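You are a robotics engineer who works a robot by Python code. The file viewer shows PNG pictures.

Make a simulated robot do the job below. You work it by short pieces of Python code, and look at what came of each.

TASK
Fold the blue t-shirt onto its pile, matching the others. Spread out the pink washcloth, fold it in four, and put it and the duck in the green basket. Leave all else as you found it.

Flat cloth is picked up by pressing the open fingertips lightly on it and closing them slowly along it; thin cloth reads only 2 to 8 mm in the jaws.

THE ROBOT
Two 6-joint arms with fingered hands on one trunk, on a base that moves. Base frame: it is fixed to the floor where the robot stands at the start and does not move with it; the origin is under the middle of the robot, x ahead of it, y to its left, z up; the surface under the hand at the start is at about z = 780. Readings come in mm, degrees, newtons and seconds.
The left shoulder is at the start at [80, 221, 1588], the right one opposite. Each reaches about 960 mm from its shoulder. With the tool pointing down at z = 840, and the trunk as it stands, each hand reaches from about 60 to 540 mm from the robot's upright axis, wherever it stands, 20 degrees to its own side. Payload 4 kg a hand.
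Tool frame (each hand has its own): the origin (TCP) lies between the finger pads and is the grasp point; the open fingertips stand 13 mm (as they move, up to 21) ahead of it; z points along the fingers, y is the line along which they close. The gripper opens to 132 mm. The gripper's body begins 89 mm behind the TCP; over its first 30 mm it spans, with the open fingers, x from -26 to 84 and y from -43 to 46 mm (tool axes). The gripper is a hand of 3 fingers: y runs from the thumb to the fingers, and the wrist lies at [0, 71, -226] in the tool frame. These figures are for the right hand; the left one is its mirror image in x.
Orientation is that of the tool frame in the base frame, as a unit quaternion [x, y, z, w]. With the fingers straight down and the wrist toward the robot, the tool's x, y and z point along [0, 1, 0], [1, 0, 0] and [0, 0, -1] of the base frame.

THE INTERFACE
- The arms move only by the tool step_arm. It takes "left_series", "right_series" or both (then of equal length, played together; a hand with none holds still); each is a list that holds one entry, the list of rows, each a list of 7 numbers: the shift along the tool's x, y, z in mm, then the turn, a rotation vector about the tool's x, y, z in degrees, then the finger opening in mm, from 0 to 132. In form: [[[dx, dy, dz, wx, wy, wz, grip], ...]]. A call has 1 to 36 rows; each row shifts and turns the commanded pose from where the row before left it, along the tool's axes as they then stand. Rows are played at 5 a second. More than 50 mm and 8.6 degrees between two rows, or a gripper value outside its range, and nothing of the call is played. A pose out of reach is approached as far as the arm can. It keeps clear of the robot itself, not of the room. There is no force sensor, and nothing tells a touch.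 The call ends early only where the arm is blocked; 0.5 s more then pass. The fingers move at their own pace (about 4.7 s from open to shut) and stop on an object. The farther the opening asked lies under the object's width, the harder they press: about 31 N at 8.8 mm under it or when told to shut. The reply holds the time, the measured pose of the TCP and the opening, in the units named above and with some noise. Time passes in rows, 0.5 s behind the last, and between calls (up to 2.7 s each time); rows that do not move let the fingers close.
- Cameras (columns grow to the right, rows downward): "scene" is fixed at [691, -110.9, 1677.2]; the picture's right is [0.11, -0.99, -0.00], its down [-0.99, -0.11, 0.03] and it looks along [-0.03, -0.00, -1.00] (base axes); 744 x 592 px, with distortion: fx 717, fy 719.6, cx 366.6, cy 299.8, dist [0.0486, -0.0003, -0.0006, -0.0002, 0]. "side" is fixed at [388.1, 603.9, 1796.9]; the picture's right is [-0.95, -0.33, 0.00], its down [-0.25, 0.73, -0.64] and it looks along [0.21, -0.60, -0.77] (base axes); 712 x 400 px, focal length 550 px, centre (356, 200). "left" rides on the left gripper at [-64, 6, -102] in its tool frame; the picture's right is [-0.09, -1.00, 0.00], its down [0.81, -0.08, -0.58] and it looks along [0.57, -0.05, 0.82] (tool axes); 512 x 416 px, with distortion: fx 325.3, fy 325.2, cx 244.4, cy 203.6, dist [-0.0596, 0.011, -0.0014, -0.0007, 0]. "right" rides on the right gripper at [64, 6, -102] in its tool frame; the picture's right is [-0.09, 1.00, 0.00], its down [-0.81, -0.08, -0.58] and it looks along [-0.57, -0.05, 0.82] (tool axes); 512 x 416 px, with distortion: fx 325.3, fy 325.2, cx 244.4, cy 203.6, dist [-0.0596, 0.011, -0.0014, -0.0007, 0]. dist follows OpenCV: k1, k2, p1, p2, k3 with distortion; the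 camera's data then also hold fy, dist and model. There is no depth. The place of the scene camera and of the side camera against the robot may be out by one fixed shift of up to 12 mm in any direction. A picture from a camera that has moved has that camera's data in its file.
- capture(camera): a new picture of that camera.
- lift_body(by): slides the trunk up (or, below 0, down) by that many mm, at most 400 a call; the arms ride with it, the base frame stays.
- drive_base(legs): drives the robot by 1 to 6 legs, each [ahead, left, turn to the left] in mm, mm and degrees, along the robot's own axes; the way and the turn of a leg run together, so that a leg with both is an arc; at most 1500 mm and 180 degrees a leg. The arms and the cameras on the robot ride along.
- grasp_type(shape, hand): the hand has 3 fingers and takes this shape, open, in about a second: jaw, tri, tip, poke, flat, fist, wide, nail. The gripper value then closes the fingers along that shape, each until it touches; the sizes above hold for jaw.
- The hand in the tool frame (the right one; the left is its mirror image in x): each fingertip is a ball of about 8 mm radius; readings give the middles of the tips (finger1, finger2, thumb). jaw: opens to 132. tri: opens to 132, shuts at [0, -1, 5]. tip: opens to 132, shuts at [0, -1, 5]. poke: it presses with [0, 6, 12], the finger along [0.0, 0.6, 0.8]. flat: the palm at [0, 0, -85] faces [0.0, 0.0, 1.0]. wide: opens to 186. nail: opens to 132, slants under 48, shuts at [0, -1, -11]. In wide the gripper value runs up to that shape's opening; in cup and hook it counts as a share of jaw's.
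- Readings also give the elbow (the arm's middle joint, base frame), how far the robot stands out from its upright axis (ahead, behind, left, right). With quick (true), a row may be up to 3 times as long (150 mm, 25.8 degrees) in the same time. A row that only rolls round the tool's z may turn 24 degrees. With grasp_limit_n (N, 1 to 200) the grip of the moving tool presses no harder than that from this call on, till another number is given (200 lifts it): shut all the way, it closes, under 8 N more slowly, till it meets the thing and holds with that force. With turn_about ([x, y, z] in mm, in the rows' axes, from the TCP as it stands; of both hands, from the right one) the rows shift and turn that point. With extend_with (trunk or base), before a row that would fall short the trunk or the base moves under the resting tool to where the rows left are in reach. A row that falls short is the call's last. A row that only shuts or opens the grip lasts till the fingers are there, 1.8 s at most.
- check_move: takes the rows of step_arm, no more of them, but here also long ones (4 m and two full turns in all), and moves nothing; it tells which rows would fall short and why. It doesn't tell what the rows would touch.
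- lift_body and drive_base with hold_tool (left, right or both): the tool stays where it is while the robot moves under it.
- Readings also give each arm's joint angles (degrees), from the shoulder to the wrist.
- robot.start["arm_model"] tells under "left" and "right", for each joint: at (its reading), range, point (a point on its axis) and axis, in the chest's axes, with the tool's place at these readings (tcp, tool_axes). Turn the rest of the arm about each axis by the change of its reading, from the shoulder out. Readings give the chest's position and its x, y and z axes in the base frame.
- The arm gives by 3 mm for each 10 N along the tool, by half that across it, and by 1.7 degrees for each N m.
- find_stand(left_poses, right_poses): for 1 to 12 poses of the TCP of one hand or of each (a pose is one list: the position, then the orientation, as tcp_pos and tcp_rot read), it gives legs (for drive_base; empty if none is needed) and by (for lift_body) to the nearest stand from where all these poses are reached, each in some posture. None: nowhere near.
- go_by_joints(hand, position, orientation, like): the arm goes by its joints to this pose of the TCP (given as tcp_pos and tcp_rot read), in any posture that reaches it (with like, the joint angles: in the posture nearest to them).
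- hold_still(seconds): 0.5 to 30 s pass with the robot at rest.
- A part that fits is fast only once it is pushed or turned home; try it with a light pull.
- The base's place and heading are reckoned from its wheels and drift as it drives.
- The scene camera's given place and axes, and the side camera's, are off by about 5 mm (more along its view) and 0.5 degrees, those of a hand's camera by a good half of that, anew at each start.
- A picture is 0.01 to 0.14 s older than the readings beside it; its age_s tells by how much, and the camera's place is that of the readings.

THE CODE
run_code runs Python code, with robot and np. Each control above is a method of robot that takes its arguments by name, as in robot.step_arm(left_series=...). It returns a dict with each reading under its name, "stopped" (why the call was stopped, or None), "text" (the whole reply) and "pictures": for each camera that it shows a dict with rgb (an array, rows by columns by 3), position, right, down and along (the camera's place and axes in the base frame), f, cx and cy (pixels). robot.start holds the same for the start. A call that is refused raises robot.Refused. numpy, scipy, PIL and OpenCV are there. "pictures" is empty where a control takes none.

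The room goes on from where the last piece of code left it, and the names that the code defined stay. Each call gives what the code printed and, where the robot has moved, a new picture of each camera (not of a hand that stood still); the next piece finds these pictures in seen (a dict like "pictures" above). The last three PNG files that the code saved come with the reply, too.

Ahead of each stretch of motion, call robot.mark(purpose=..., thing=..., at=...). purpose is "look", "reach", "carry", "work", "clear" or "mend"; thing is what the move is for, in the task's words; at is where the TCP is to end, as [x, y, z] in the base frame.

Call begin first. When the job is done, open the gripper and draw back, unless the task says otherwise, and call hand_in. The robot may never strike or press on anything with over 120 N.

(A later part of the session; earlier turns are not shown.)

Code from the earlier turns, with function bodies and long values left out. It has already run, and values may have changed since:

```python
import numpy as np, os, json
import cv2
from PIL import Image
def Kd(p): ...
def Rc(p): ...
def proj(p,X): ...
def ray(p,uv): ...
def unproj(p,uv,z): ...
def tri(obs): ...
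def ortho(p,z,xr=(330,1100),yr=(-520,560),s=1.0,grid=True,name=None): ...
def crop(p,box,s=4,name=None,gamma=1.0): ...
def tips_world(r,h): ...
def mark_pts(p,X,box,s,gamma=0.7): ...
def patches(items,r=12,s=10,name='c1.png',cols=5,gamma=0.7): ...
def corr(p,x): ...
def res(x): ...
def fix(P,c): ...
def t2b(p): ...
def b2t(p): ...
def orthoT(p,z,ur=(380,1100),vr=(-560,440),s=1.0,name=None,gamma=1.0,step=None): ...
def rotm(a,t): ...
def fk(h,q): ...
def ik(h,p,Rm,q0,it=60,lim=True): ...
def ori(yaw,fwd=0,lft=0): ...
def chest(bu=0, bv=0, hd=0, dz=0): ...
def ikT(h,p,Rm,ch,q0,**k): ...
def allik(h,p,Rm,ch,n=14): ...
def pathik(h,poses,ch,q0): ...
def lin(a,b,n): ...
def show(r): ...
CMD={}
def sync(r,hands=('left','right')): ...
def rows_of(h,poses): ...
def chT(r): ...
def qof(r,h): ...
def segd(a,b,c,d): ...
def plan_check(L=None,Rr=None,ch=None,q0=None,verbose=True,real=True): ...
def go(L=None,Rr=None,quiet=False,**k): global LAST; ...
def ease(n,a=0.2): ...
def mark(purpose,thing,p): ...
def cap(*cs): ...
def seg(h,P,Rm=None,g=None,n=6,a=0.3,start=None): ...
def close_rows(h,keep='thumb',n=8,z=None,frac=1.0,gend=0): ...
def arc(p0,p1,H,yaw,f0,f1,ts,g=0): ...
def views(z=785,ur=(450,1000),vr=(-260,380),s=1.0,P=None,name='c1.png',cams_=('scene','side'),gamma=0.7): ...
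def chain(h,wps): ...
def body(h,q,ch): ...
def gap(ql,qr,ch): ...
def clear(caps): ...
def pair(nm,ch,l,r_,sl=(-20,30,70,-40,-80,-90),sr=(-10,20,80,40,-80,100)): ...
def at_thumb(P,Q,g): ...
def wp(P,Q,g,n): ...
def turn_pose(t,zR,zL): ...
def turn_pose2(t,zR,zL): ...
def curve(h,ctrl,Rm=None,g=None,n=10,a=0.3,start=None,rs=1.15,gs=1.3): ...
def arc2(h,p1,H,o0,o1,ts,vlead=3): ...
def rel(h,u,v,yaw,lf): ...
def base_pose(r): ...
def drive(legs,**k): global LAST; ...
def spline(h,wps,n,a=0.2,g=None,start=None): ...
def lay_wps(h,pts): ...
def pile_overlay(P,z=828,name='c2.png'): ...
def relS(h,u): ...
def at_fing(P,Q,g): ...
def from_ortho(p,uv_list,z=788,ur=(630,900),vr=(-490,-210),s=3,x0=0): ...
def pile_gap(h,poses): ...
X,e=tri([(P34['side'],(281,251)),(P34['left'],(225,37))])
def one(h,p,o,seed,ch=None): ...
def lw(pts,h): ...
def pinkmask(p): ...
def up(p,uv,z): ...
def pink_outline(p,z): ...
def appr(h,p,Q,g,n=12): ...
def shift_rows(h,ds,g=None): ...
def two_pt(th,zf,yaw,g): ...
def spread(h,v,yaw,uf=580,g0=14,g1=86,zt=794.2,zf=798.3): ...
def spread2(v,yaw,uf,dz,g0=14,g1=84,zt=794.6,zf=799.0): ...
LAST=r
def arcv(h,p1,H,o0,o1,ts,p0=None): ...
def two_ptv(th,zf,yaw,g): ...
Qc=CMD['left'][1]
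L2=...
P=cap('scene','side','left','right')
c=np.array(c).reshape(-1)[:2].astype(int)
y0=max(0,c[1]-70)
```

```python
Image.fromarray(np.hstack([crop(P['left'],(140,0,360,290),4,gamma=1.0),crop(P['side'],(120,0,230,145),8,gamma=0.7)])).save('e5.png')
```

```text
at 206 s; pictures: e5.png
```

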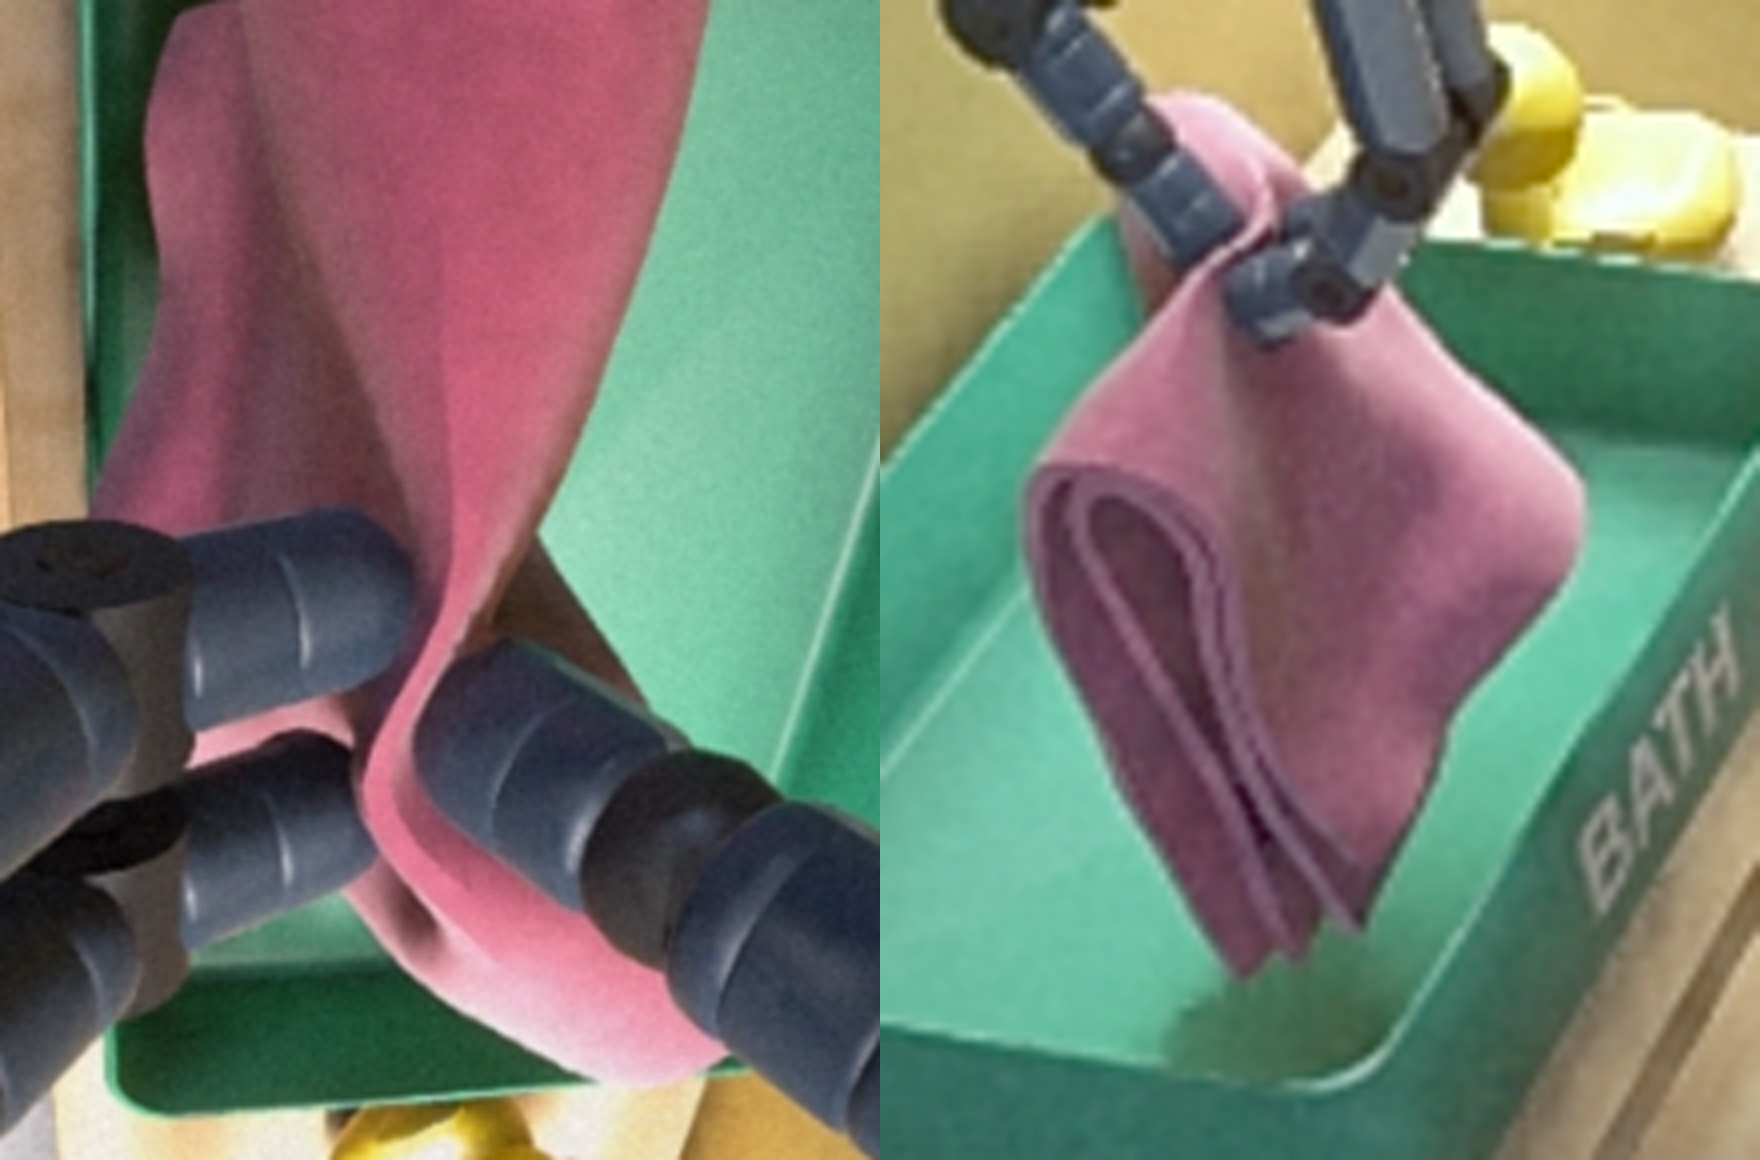

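```python
def ray(p,uv):
    a=up(p,uv,800.);o=b2t(p['position']);d=a-o;return o,d/np.linalg.norm(d)
def onv(p,uv,v):
    o,d=ray(p,uv);return o+d*(v-o[1])/d[1]
S=lambda x,y:(120+(x-880)/8-0.5,y/8-0.5)
for nm,xy,v in [('corner bottom half',(1240,975),-75),('corner top half',(1360,930),-75),('left shoulder',(1060,465),-85),('top half mid bulge',(1585,510),-165)]:
    print(nm,onv(P['side'],S(*xy),v).round(),onv(P['side'],S(*xy),v-10).round())
Lc=lambda x,y:(140+x/4-0.5,y/4-0.5)
for xy in [(185,5),(147,140),(92,510)]: print(up(P['left'],Lc(*xy),1165.),up(P['left'],Lc(*xy),1155.))
print(np.array([b2t(x) for x in np.array(tri([P['side'],P['left']],[S(1360,930),Lc(185,5)])[0]).reshape(-1,3)]) if False else '')
L3=spline('left',[((929,-140,1255),(-179,12,0)),((934,-140,1228),(-179,12,0)),((950,-140,1204),(-179,13,0)),((985,-140,1164),(-179,16,0)),((1022,-140,1126),(-179,18,0)),((1037,-140,1115),(-179,19,0))],n=17,a=0.25)
q=plan_check(L3,real=True)
```

```text
Traceback (most recent call last):
  File "code116", line 2, in ray
    a=up(p,uv,800.);o=b2t(p['position']);d=a-o;return o,d/np.linalg.norm(d)
  File "code88", line 1, in up
    def up(p,uv,z): return b2t(np.array(unproj(p,uv,z)).reshape(-1,3)[0])
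                                        ~~~~~~^^^^^^^^
  File "code2", line 27, in unproj
    v=ray(p,uv); t=(z-p['position'][2])/v[:,2]
  File "code116", line 2, in ray
    a=up(p,uv,800.);o=b2t(p['position']);d=a-o;return o,d/np.linalg.norm(d)
RecursionError: maximum recursion depth exceeded
at 206 s; pictures: none, as the robot has not moved
```

```python
import linecache
src=linecache.getlines('code2');print(''.join(src[:45]))
```

```text
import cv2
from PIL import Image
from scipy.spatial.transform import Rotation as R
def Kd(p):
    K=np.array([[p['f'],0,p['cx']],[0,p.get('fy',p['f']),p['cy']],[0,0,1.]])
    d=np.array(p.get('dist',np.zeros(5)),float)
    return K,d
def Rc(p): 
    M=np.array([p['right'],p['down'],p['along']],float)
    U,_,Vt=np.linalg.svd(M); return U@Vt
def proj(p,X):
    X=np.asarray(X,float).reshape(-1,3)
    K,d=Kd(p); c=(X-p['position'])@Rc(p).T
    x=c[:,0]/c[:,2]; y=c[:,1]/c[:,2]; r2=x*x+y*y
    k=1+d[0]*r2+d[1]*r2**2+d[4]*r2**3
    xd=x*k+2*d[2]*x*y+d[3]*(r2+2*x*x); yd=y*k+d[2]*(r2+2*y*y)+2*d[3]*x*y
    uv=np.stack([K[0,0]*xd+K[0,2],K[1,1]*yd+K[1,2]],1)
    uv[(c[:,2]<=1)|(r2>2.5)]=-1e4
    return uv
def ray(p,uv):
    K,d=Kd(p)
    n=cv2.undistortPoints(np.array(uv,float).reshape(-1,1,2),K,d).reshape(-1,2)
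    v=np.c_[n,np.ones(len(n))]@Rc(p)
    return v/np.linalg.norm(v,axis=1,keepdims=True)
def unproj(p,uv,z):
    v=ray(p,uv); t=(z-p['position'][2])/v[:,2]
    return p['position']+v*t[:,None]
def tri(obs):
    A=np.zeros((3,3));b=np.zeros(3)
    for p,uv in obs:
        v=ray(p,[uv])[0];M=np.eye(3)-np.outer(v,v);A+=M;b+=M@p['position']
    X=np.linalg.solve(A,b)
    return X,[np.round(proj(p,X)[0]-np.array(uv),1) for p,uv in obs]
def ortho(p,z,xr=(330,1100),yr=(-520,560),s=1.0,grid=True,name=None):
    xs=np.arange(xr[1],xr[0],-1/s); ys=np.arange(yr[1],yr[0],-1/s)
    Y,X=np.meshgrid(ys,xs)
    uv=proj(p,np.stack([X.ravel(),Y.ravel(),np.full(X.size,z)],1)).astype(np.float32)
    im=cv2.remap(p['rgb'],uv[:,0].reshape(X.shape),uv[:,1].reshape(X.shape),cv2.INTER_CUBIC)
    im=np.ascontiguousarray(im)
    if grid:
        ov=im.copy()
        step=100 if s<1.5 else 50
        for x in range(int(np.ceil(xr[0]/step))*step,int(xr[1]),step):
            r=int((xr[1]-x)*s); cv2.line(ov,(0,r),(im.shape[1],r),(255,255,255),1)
at 206 s; pictures: none, as the robot has not moved
```

```python
exec(''.join(src[19:24]))
def onv(p,uv,v):
    o=b2t(p['position']);d=b2t(ray(p,[uv])[0]);return o+d*(v-o[1])/d[1]
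S=lambda x,y:(120+(x-880)/8-0.5,y/8-0.5)
for nm,xy,v in [('corner bottom half',(1240,975),-75),('corner top half',(1360,930),-75),('left shoulder',(1060,465),-85),('top half mid bulge',(1585,510),-165)]:
    print(nm,onv(P['side'],S(*xy),v).round(),onv(P['side'],S(*xy),v-10).round())
Lc=lambda x,y:(140+x/4-0.5,y/4-0.5)
for xy in [(185,5),(147,140),(92,510)]: print(up(P['left'],Lc(*xy),1165.),up(P['left'],Lc(*xy),1155.))
X,e=tri([(P['side'],S(1360,930)),(P['left'],Lc(185,5))]);print(b2t(X),e)
L3=spline('left',[((929,-140,1255),(-179,12,0)),((934,-140,1228),(-179,12,0)),((950,-140,1204),(-179,13,0)),((985,-140,1164),(-179,16,0)),((1022,-140,1126),(-179,18,0)),((1037,-140,1115),(-179,19,0))],n=17,a=0.25)
q=plan_check(L3,real=True)
```

```text
Traceback (most recent call last):
  File "code118", line 1, in <module>
    exec(''.join(src[19:24]))
    ~~~~^^^^^^^^^^^^^^^^^^^^^
  File "<string>", line 1
    return uv
IndentationError: unexpected indent
at 206 s; pictures: none, as the robot has not moved
```

```python
def ray(p,uv):
    K,d=Kd(p)
    n=cv2.undistortPoints(np.array(uv,float).reshape(-1,1,2),K,d).reshape(-1,2)
    v=np.c_[n,np.ones(len(n))]@Rc(p)
    return v/np.linalg.norm(v,axis=1,keepdims=True)
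def onv(p,uv,v):
    o=b2t(p['position']);d=b2t(ray(p,[uv])[0]);return o+d*(v-o[1])/d[1]
Spx=lambda x,y:(120+(x-880)/8-0.5,y/8-0.5)
for nm,xy,v in [('corner bottom half',(1240,975),-75),('corner top half',(1360,930),-75),('left shoulder',(1060,465),-85),('top half mid bulge',(1585,510),-165)]:
    print(nm,onv(P['side'],Spx(*xy),v).round(),onv(P['side'],Spx(*xy),v-10).round())
Lc=lambda x,y:(140+x/4-0.5,y/4-0.5)
for xy in [(185,5),(147,140),(92,510)]: print(up(P['left'],Lc(*xy),1165.),up(P['left'],Lc(*xy),1155.))
X,e=tri([(P['side'],Spx(1360,930)),(P['left'],Lc(185,5))]);print(b2t(X),e)
L3=spline('left',[((929,-140,1255),(-179,12,0)),((934,-140,1228),(-179,12,0)),((950,-140,1204),(-179,13,0)),((985,-140,1164),(-179,16,0)),((1022,-140,1126),(-179,18,0)),((1037,-140,1115),(-179,19,0))],n=17,a=0.25)
q=plan_check(L3,real=False)
print(robot.check_move(left_series=[rows_of('left',L3)])['text'])
```

```text
corner bottom half [ 936.  -75. 1145.] [ 943.  -85. 1135.]
corner top half [ 903.  -75. 1164.] [ 910.  -85. 1154.]
left shoulder [ 943.  -85. 1269.] [ 951.  -95. 1261.]
top half mid bulge [ 878. -165. 1212.] [ 884. -175. 1203.]
[ 911.9  -89.3 1165. ] [ 912.6  -89.9 1155. ]
[ 906.6 -107.9 1165. ] [ 907.  -109.4 1155. ]
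[ 897.1 -168.1 1165. ] [ 897.1 -172.3 1155. ]
[ 913.1  -90.2 1149.2] [array([ 0.1, -0. ]), array([ 0.3, -0.2])]
left n 17 ikerr 0.1 qmin [ -15.1   51.3   27.6  -21.5  -81.3 -167.8] qmax [ -13.2   63.4   76.3  -12.7  -34.6 -154.4] dq 6 {'shelf': -24, 'box': 333, 'table': 334} step 17.0 0.9
arm-arm 96 at row 5
every row is in reach
left fingertips at the last pose, as now bent (base frame): [[1036.0, -10.0, 1108.0], [1039.0, -34.0, 1108.0], [1053.0, -20.0, 1116.0]]
at 207 s; pictures: scene, side
```

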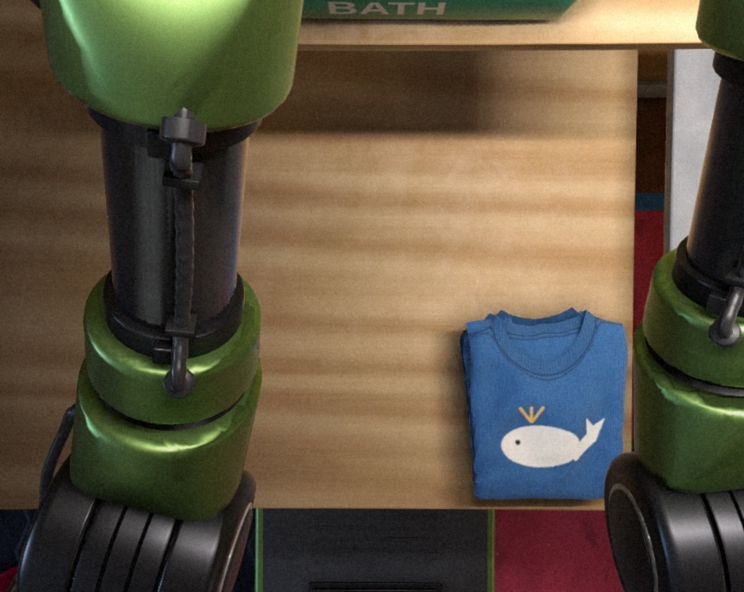

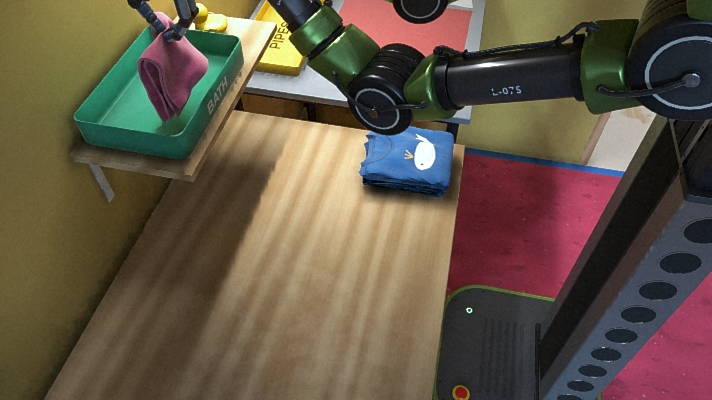

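```python
L3=spline('left',[((941,-140,1270),(-179,12,0)),((949,-140,1246),(-179,12,0)),((965,-140,1222),(-179,14,0)),((993,-140,1184),(-179,17,0))],n=10,a=0.25)
st=[L3[-1][0],L3[-1][1],0]
L4=spline('left',[((1025,-140,1140),(-179,20,0)),((1048,-140,1116),(-179,22,0))],n=8,a=0.3,start=st)
q=plan_check(L3+L4,real=False)
t=robot.check_move(left_series=[rows_of('left',L3+L4)])['text'];print(t)
assert t.startswith('every row')
go(L3)
P=cap('scene','side','left','right')
Image.fromarray(np.hstack([crop(P['left'],(0,0,512,416),2,gamma=1.0),crop(P['side'],(70,10,250,176),5,gamma=0.7)[:830].repeat(1,0)[np.minimum(np.arange(832),829)]])).save('e5.png')
```

```text
left n 18 ikerr 0.1 qmin [ -15.    54.3   24.   -25.5  -80.8 -167.8] qmax [ -13.2   64.6   75.6  -12.6  -29.7 -150.5] dq 7 {'shelf': -24, 'box': 333, 'table': 332} step 16.7 1.1
arm-arm 94 at row 4
every row is in reach
left fingertips at the last pose, as now bent (base frame): [[1048.0, -9.0, 1108.0], [1050.0, -33.0, 1108.0], [1064.0, -19.0, 1118.0]]
t 209.7 stopped None chest z 1471.9
  left T [ 993.  -139.7 1184.2] err [-0.   0.3  0.2] rot [-0.1 -0.2  0. ] w 10.1 [[-12.3, 9.5, 3.7], [12.4, 10.5, 3.6], [-0.6, -7.7, 1.2]] q [ -13.9   53.8   59.6  -14.6  -57.8 -163.5]
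at 210 s; pictures: scene, left, side, e5.png
```

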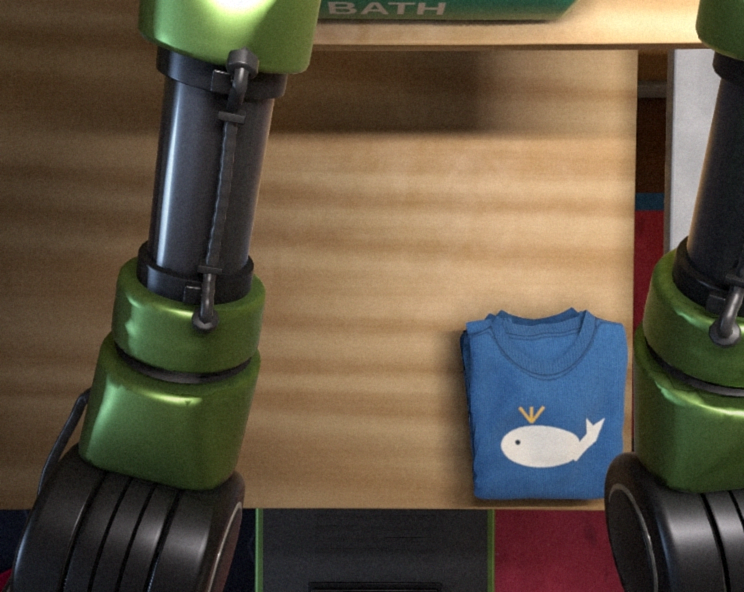

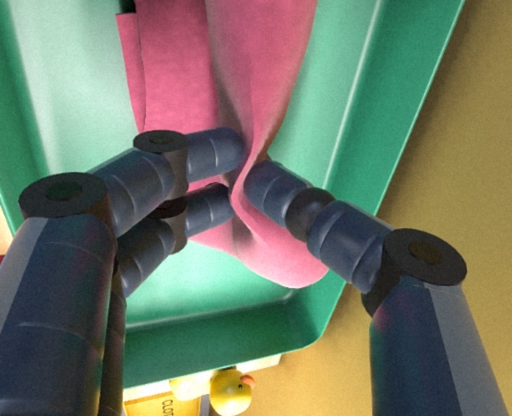

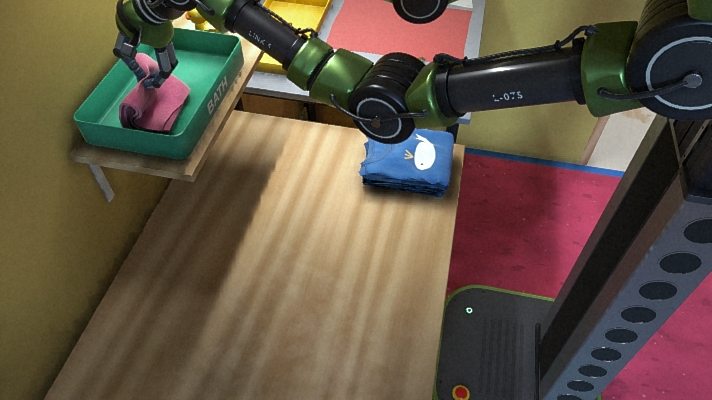

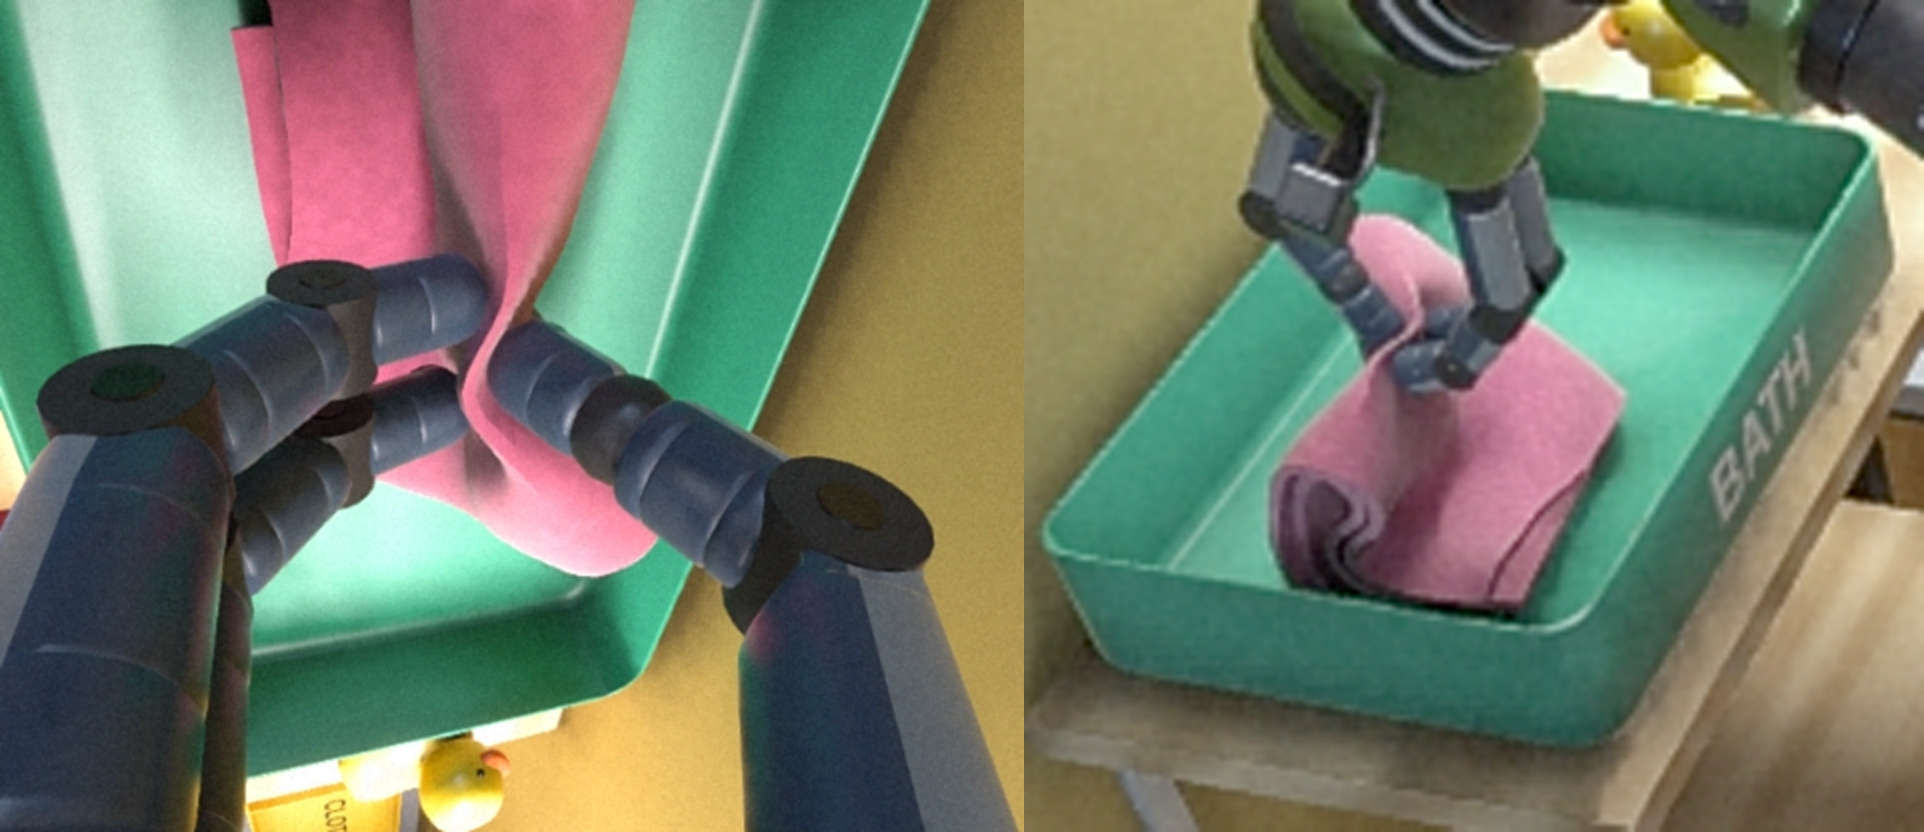

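```python
Image.fromarray(np.hstack([orthoT(P[c],1090,(880,1130),(-300,-30),3.2,None,0.9) for c in('side','left')])).save('e3.png')
```

```text
at 210 s; pictures: e3.png
```

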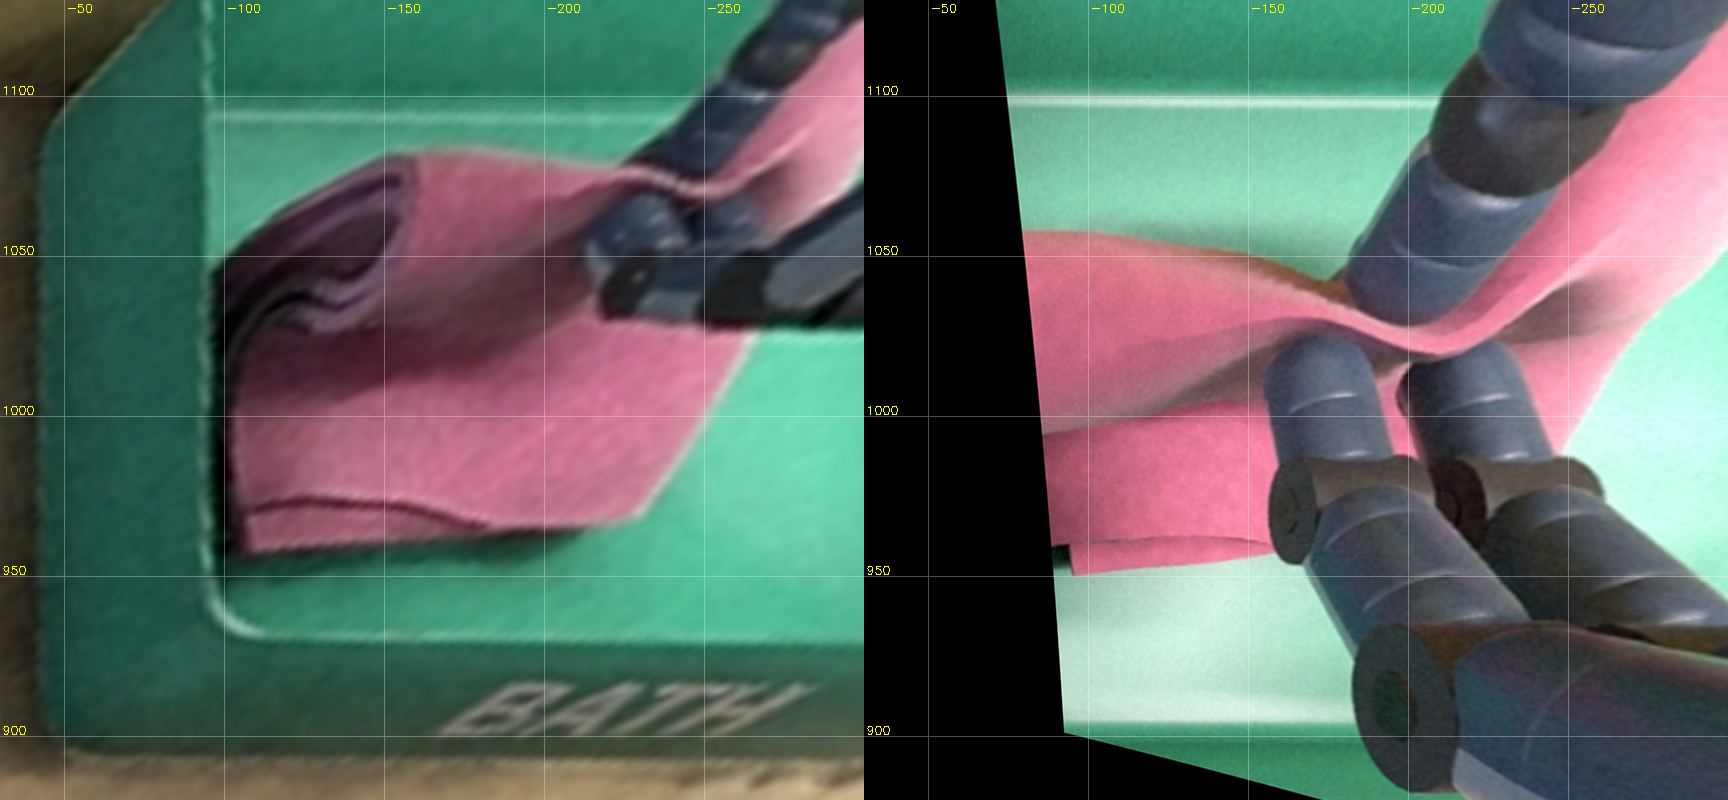

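```python
L4=spline('left',[((1022,-139,1156),(-179,20,0)),((1045,-138,1131),(-179,23,0)),((1054,-138,1117),(-179,24,0))],n=8,a=0.3)
q=plan_check(L4,real=False)
t=robot.check_move(left_series=[rows_of('left',L4)])['text'];print(t)
assert t.startswith('every row')
mark('carry','pink washcloth',L4[-1][0])
go(L4)
P=cap('scene','side','left','right')
Image.fromarray(np.hstack([crop(P['left'],(0,0,512,416),2,gamma=1.0),crop(P['side'],(70,10,250,176),5,gamma=0.7)[np.minimum(np.arange(832),829)]])).save('e5.png')
Image.fromarray(np.hstack([orthoT(P[c],1095,(880,1130),(-300,-30),3.2,None,0.9) for c in('side','left')])).save('e3.png')
```

```text
left n 8 ikerr 0.1 qmin [ -13.9   54.7   23.8  -27.7  -56.1 -163.1] qmax [ -13.    64.4   56.9  -15.   -27.5 -148.5] dq 7 {'shelf': -24, 'box': 333, 'table': 331} step 16.1 1.4
arm-arm 107 at row 0
every row is in reach
left fingertips at the last pose, as now bent (base frame): [[1054.0, -6.0, 1109.0], [1056.0, -30.0, 1109.0], [1070.0, -16.0, 1119.0]]
t 211.8 stopped None chest z 1471.8
  left T [1057.  -138.  1116.9] err [ 3.  -0.  -0.1] rot [-0.   0.1  0.2] w 9.4 [[-11.7, 9.6, 2.3], [12.7, 9.0, 4.0], [0.2, -7.8, 2.6]] q [ -13.    63.9   25.2  -27.2  -28.4 -149. ]
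at 212 s; pictures: scene, left, side, e5.png, e3.png
```

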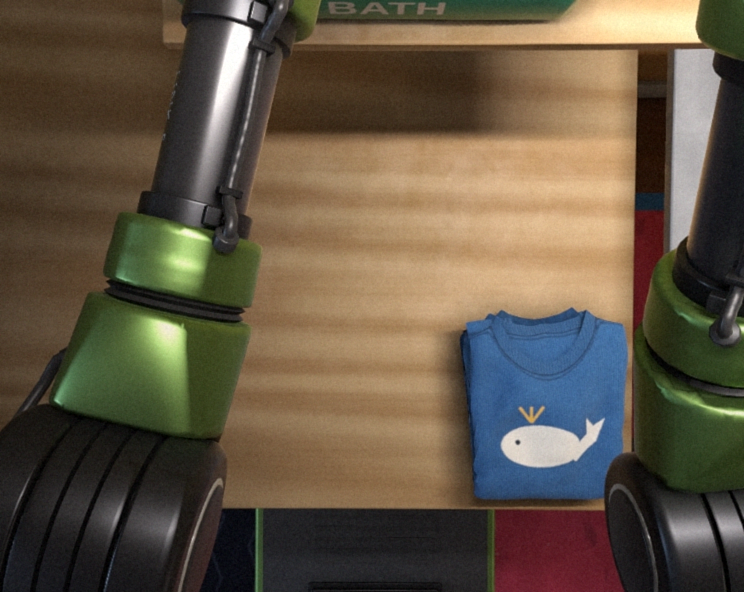

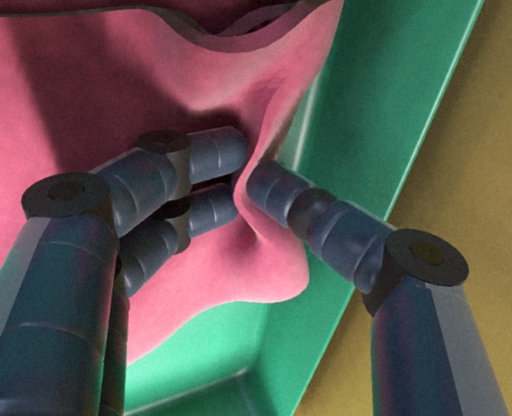

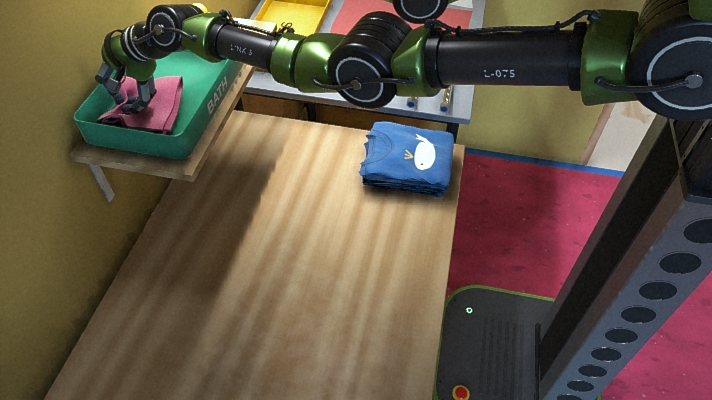

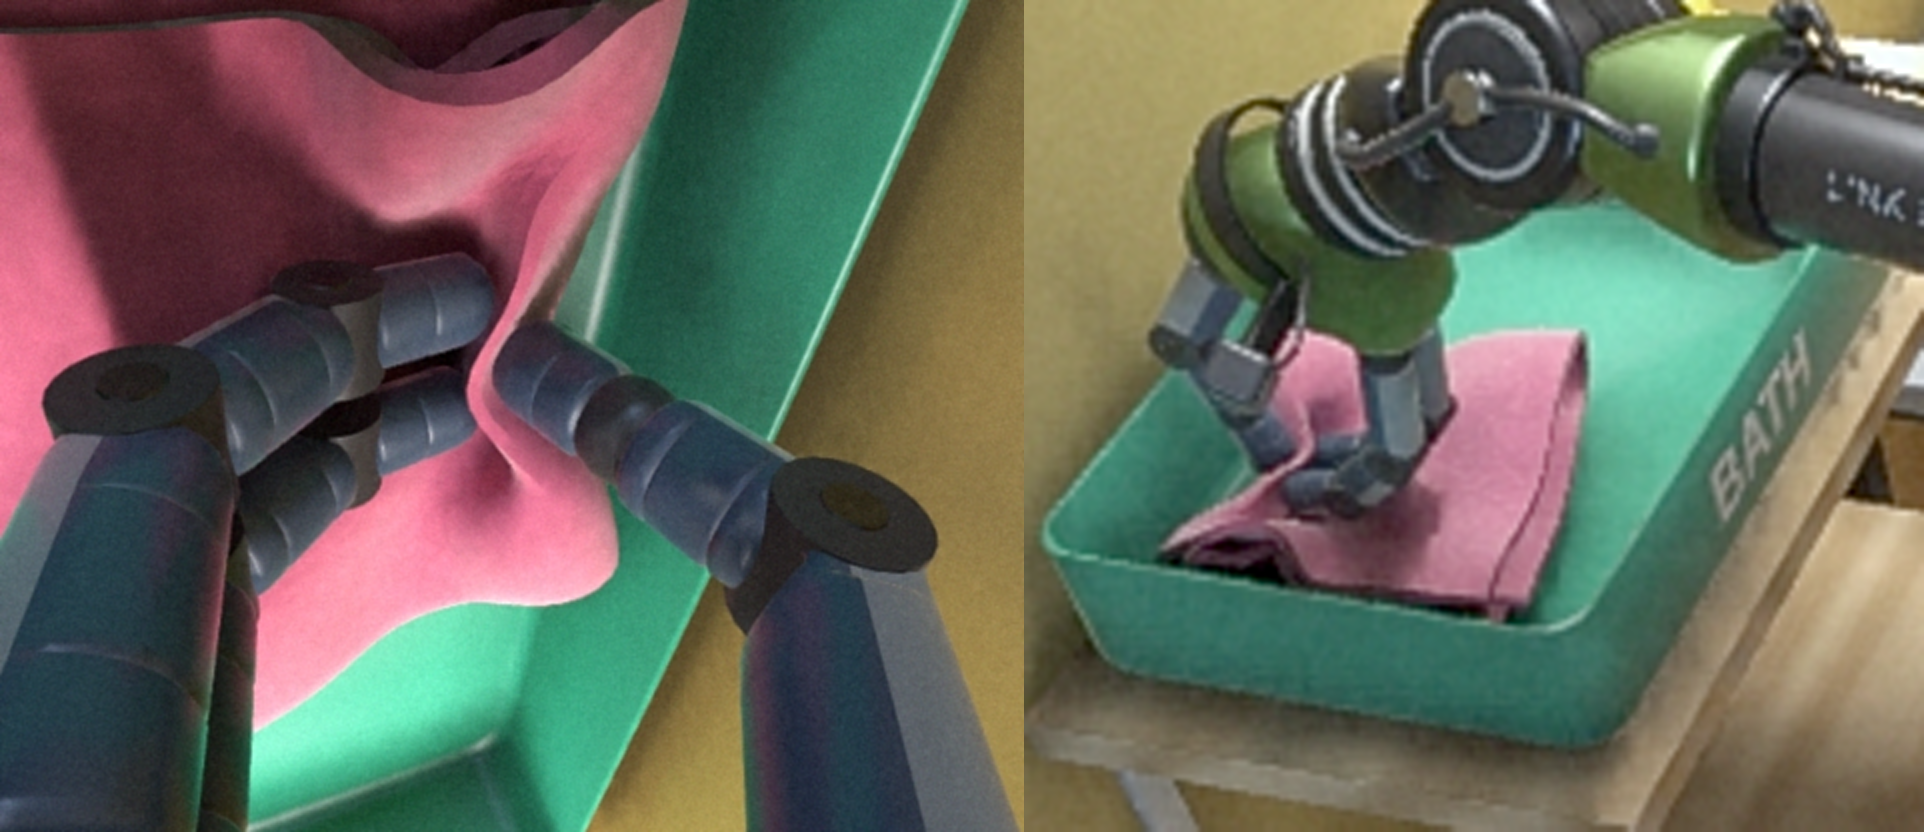

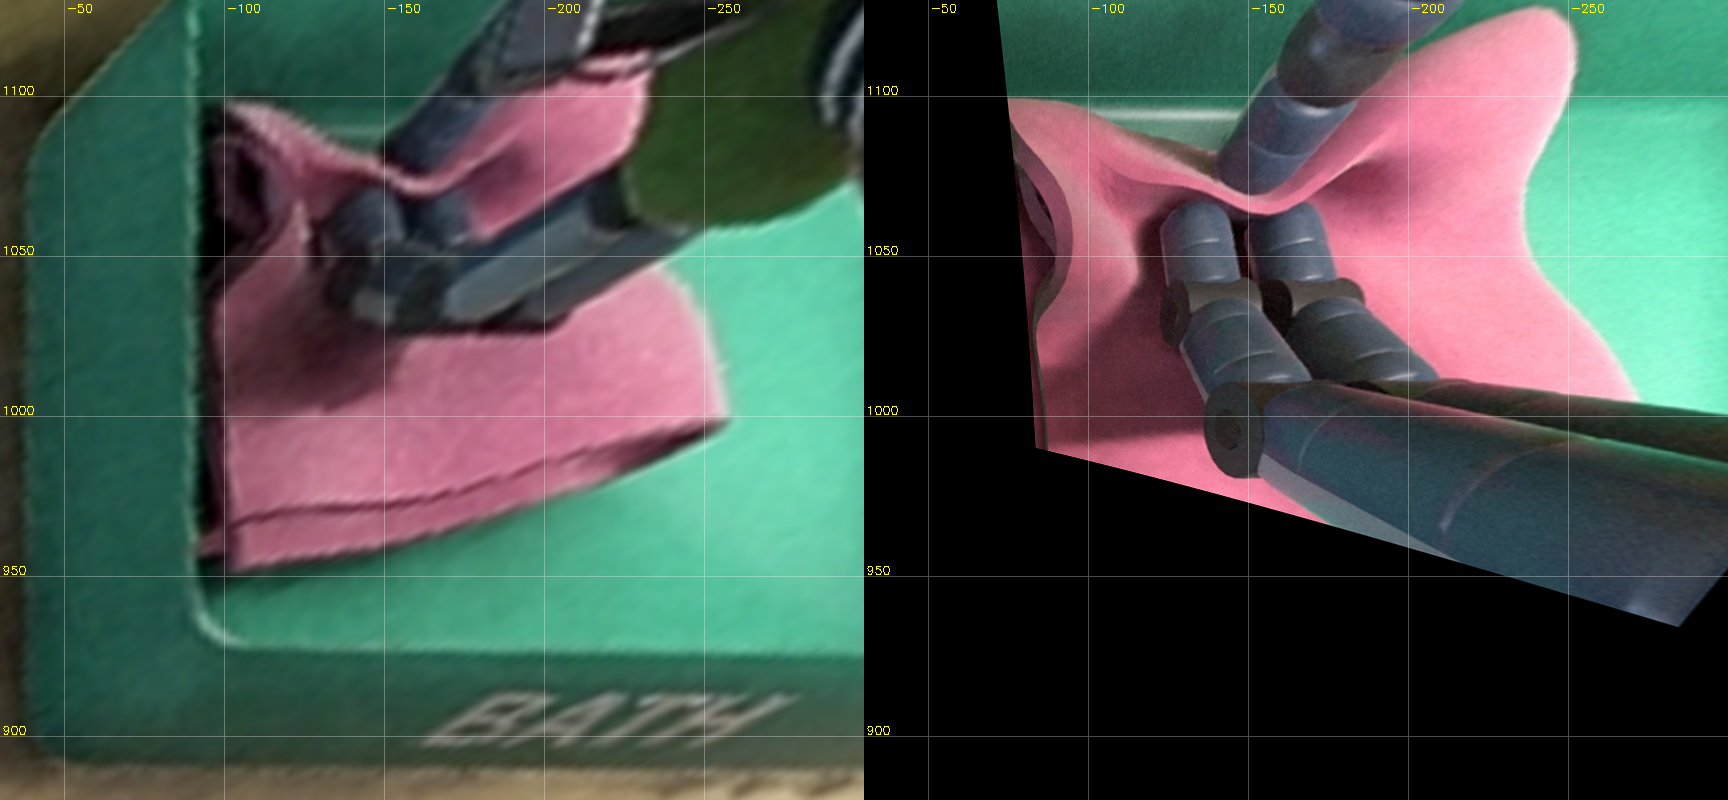

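```python
print([b2t(t) for t in tips_world(LAST,'left')])
th=at_thumb((0,0,0),CMD['left'][1],0);th=CMD['left'][0]-th;print('cmd thumb',th)
rows=[(1065,1120,8,24),(1066,1123,14,24),(1066,1128,20,24),(1065,1135,26,24),(1063,1143,32,23),(1058,1150,36,22),(1052,1154,36,21)]
L=[wp((u,-138,z),ori(-179,t,0),g_,1)[:3] for u,z,g_,t in rows]
for p,Q,g_ in L: print(p.round(1),(p+Q@np.array([0,8+g_/2,5.2])).round(1),(p+Q@np.array([0,-48-g_/5,-38])).round(1))
q=plan_check(L,real=False)
t=robot.check_move(left_series=[rows_of('left',L)])['text'];print(t)
assert t.startswith('every row')
mark('clear','pink washcloth',L[-1][0])
go(L)
def bview():
    global P
    P=cap('scene','side','left','right')
    Image.fromarray(np.hstack([crop(P['left'],(0,0,512,416),2,gamma=0.9),crop(P['side'],(70,10,250,176),5,gamma=0.7)[np.minimum(np.arange(832),829)]])).save('e5.png')
    Image.fromarray(np.hstack([orthoT(P[c],1095,(880,1130),(-300,-30),3.2,None,0.8) for c in('side','left')])).save('e3.png')
bview()
```

```text
[array([1048.9, -126.5, 1110.8]), array([1050.6, -150.9, 1109.7]), array([1065.2, -138.1, 1117.7])]
cmd thumb [1057.2 -137.9 1119.5]
[1052.5 -138.2 1118.6] [1043.6 -138.4 1109. ] [1082.3 -137.3 1173.5]
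[1049.6 -138.3 1120.4] [1038.1 -138.5 1109.6] [1080.6 -137.4 1175.8]
[1046.9 -138.3 1124.2] [1032.6 -138.6 1112.1] [1078.9 -137.4 1180.1]
[1043.2 -138.4 1130. ] [1026.1 -138.8 1116.7] [1076.3 -137.5 1186.3]
[1038.3 -138.4 1137.2] [1018.3 -138.9 1123. ] [1073.5 -137.5 1193.4]
[1031.4 -138.5 1143.9] [1009.2 -138.9 1129.3] [1068.3 -137.5 1199.8]
[1025.3 -138.5 1148.3] [1002.9 -138.9 1134.2] [1063.2 -137.5 1203.6]
left n 7 ikerr 0.0 qmin [ -13.4   56.8   26.3  -26.5  -43.6 -159.2] qmax [ -13.1   63.3   45.7  -18.2  -28.8 -149.8] dq 4 {'shelf': -24, 'box': 333, 'table': 333} step 9.6 1.0
arm-arm 129 at row 6
every row is in reach
left fingertips at the last pose, as now bent (base frame): [[1025.0, -10.0, 1142.0], [1029.0, -33.0, 1141.0], [1042.0, -20.0, 1149.0]]
t 213.6 stopped None chest z 1471.9
  left T [1025.1 -138.1 1148.8] err [-0.2  0.3  0.5] rot [-0.   0.1  0. ] w 34.6 [[-12.6, 25.7, 4.4], [12.1, 25.6, 5.0], [-0.1, -27.1, 3.7]] q [ -13.4   55.9   47.9  -17.8  -44.8 -159.8]
at 214 s; pictures: scene, left, side, e5.png, e3.png
```

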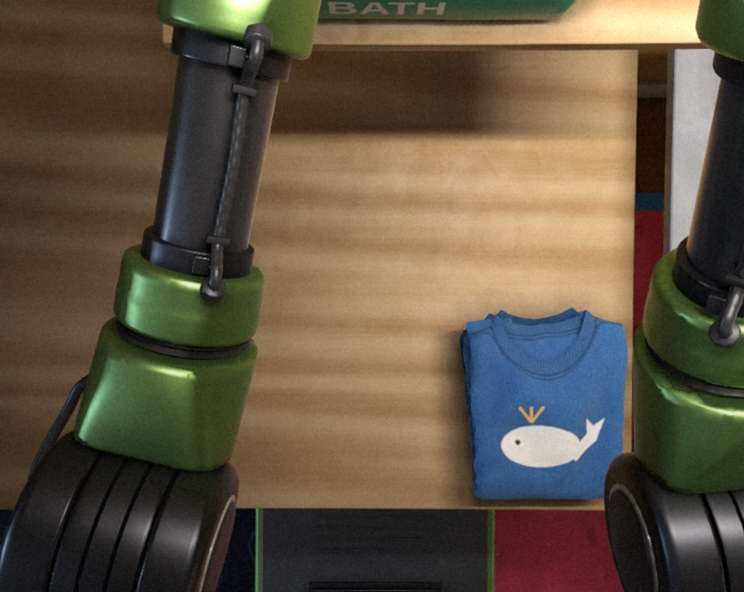

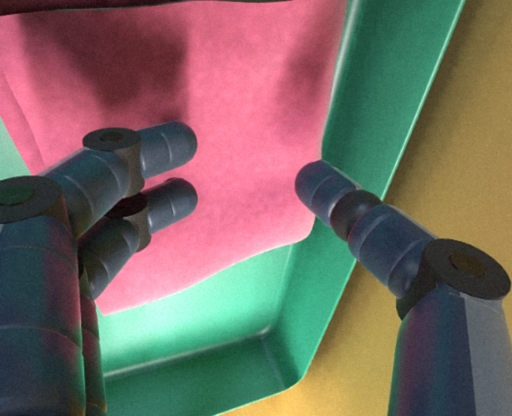

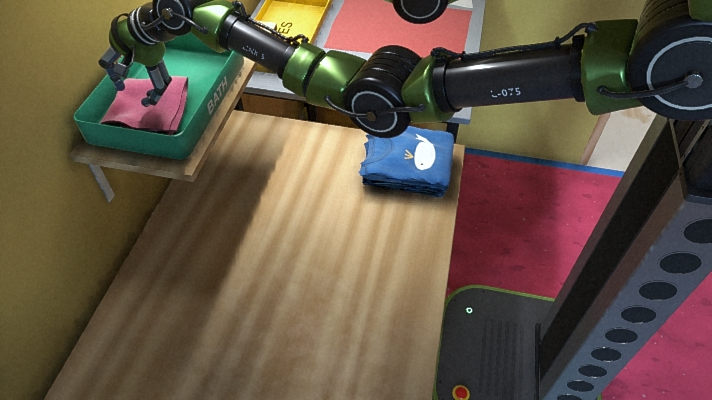

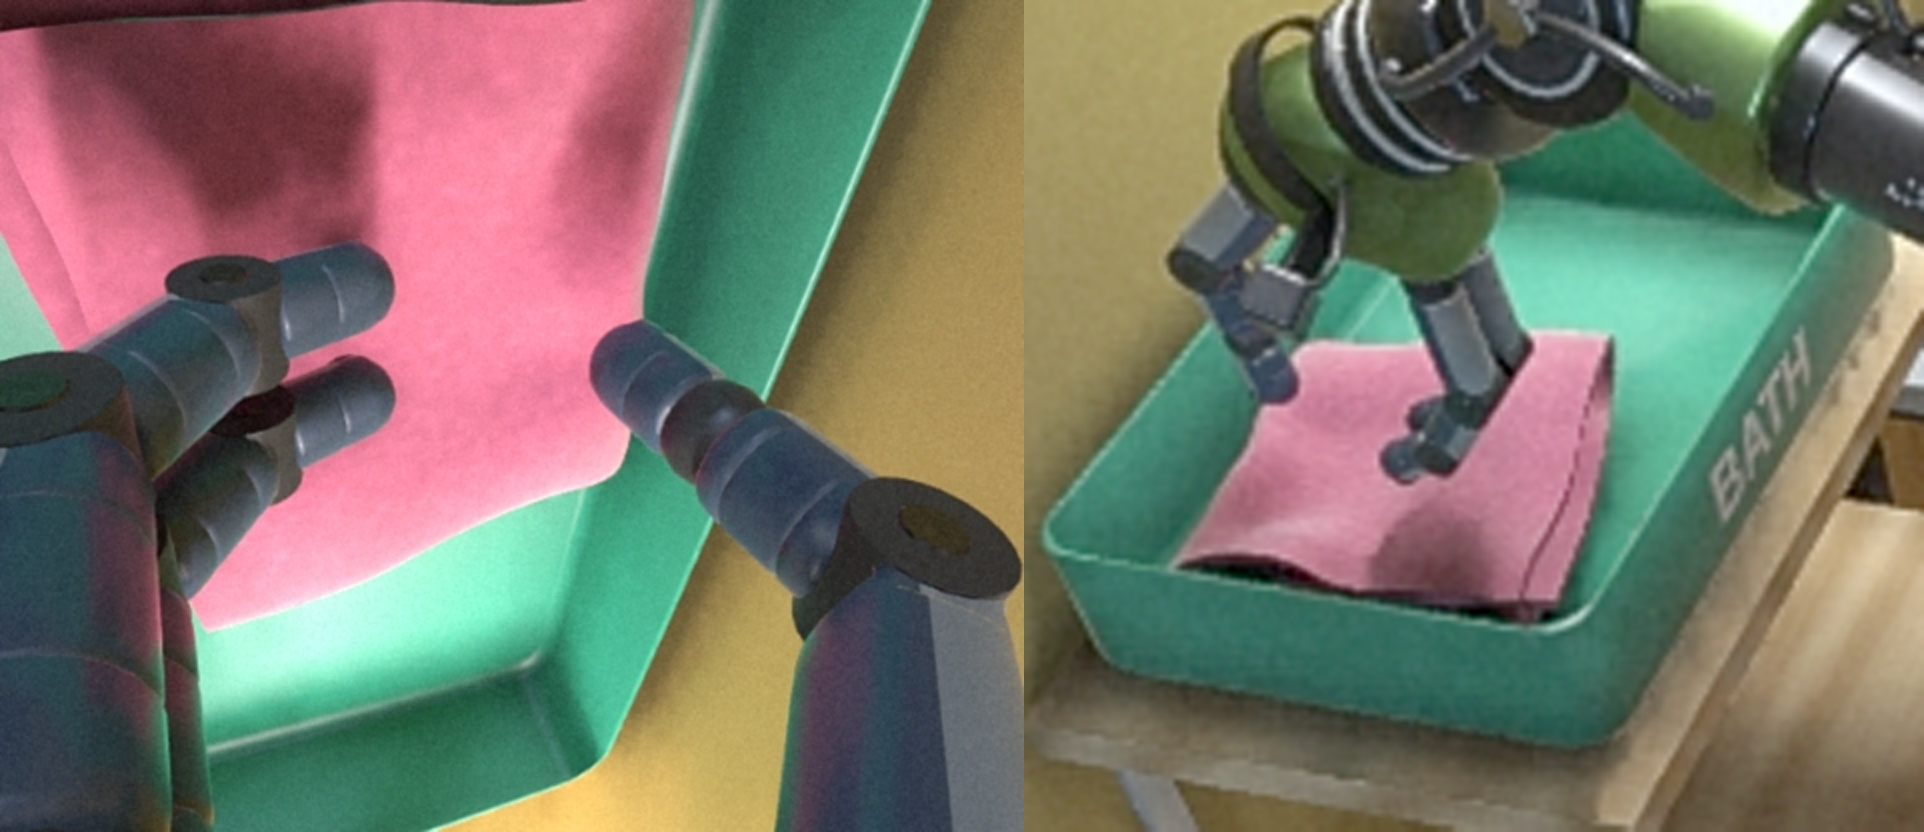

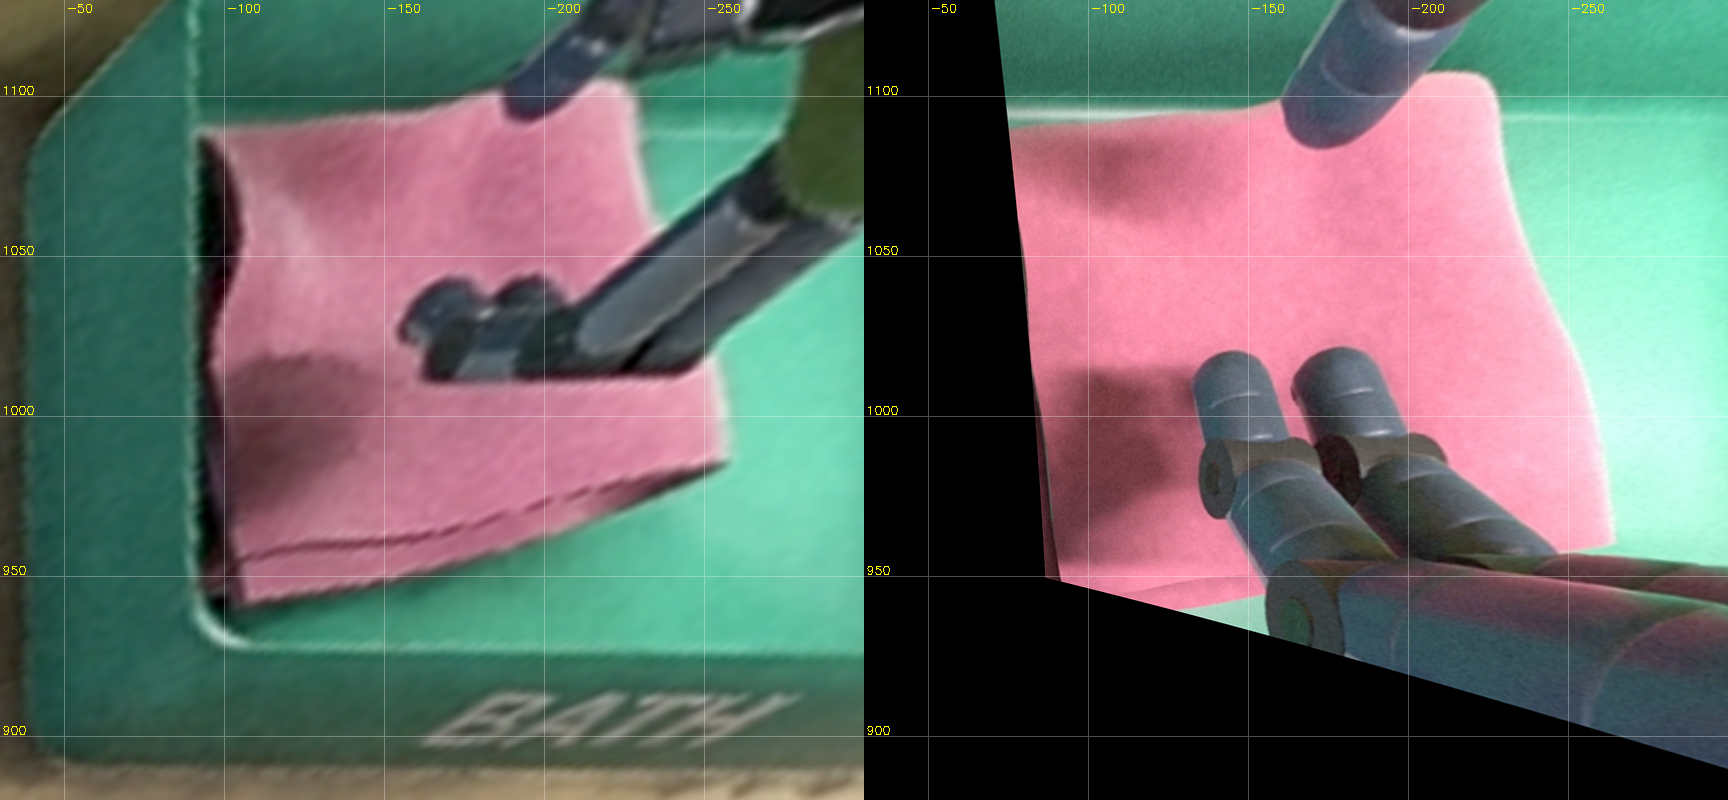

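```python
a=crop(P['side'],(90,60,200,145),12,gamma=0.8)
Image.fromarray(a).save('e6.png')
for nm,s_,l_ in [('near-right corner',(70+(1612-1024)/5-.5,10+337/5-.5),(205/2,630/2)),('nose right',(70+(1305-1024)/5-.5,10+346/5-.5),(615/2,470/2))]:
    X,e=tri([(P['side'],s_),(P['left'],l_)]);print(nm,b2t(X),e)
```

```text
near-right corner [ 964.2 -225.  1123.6] [array([-0. , -0.5]), array([-0.4, -1.9])]
nose right [1113.  -233.7 1085.3] [array([-0.5,  0.2]), array([-1.1,  0.8])]
at 214 s; pictures: e6.png
```

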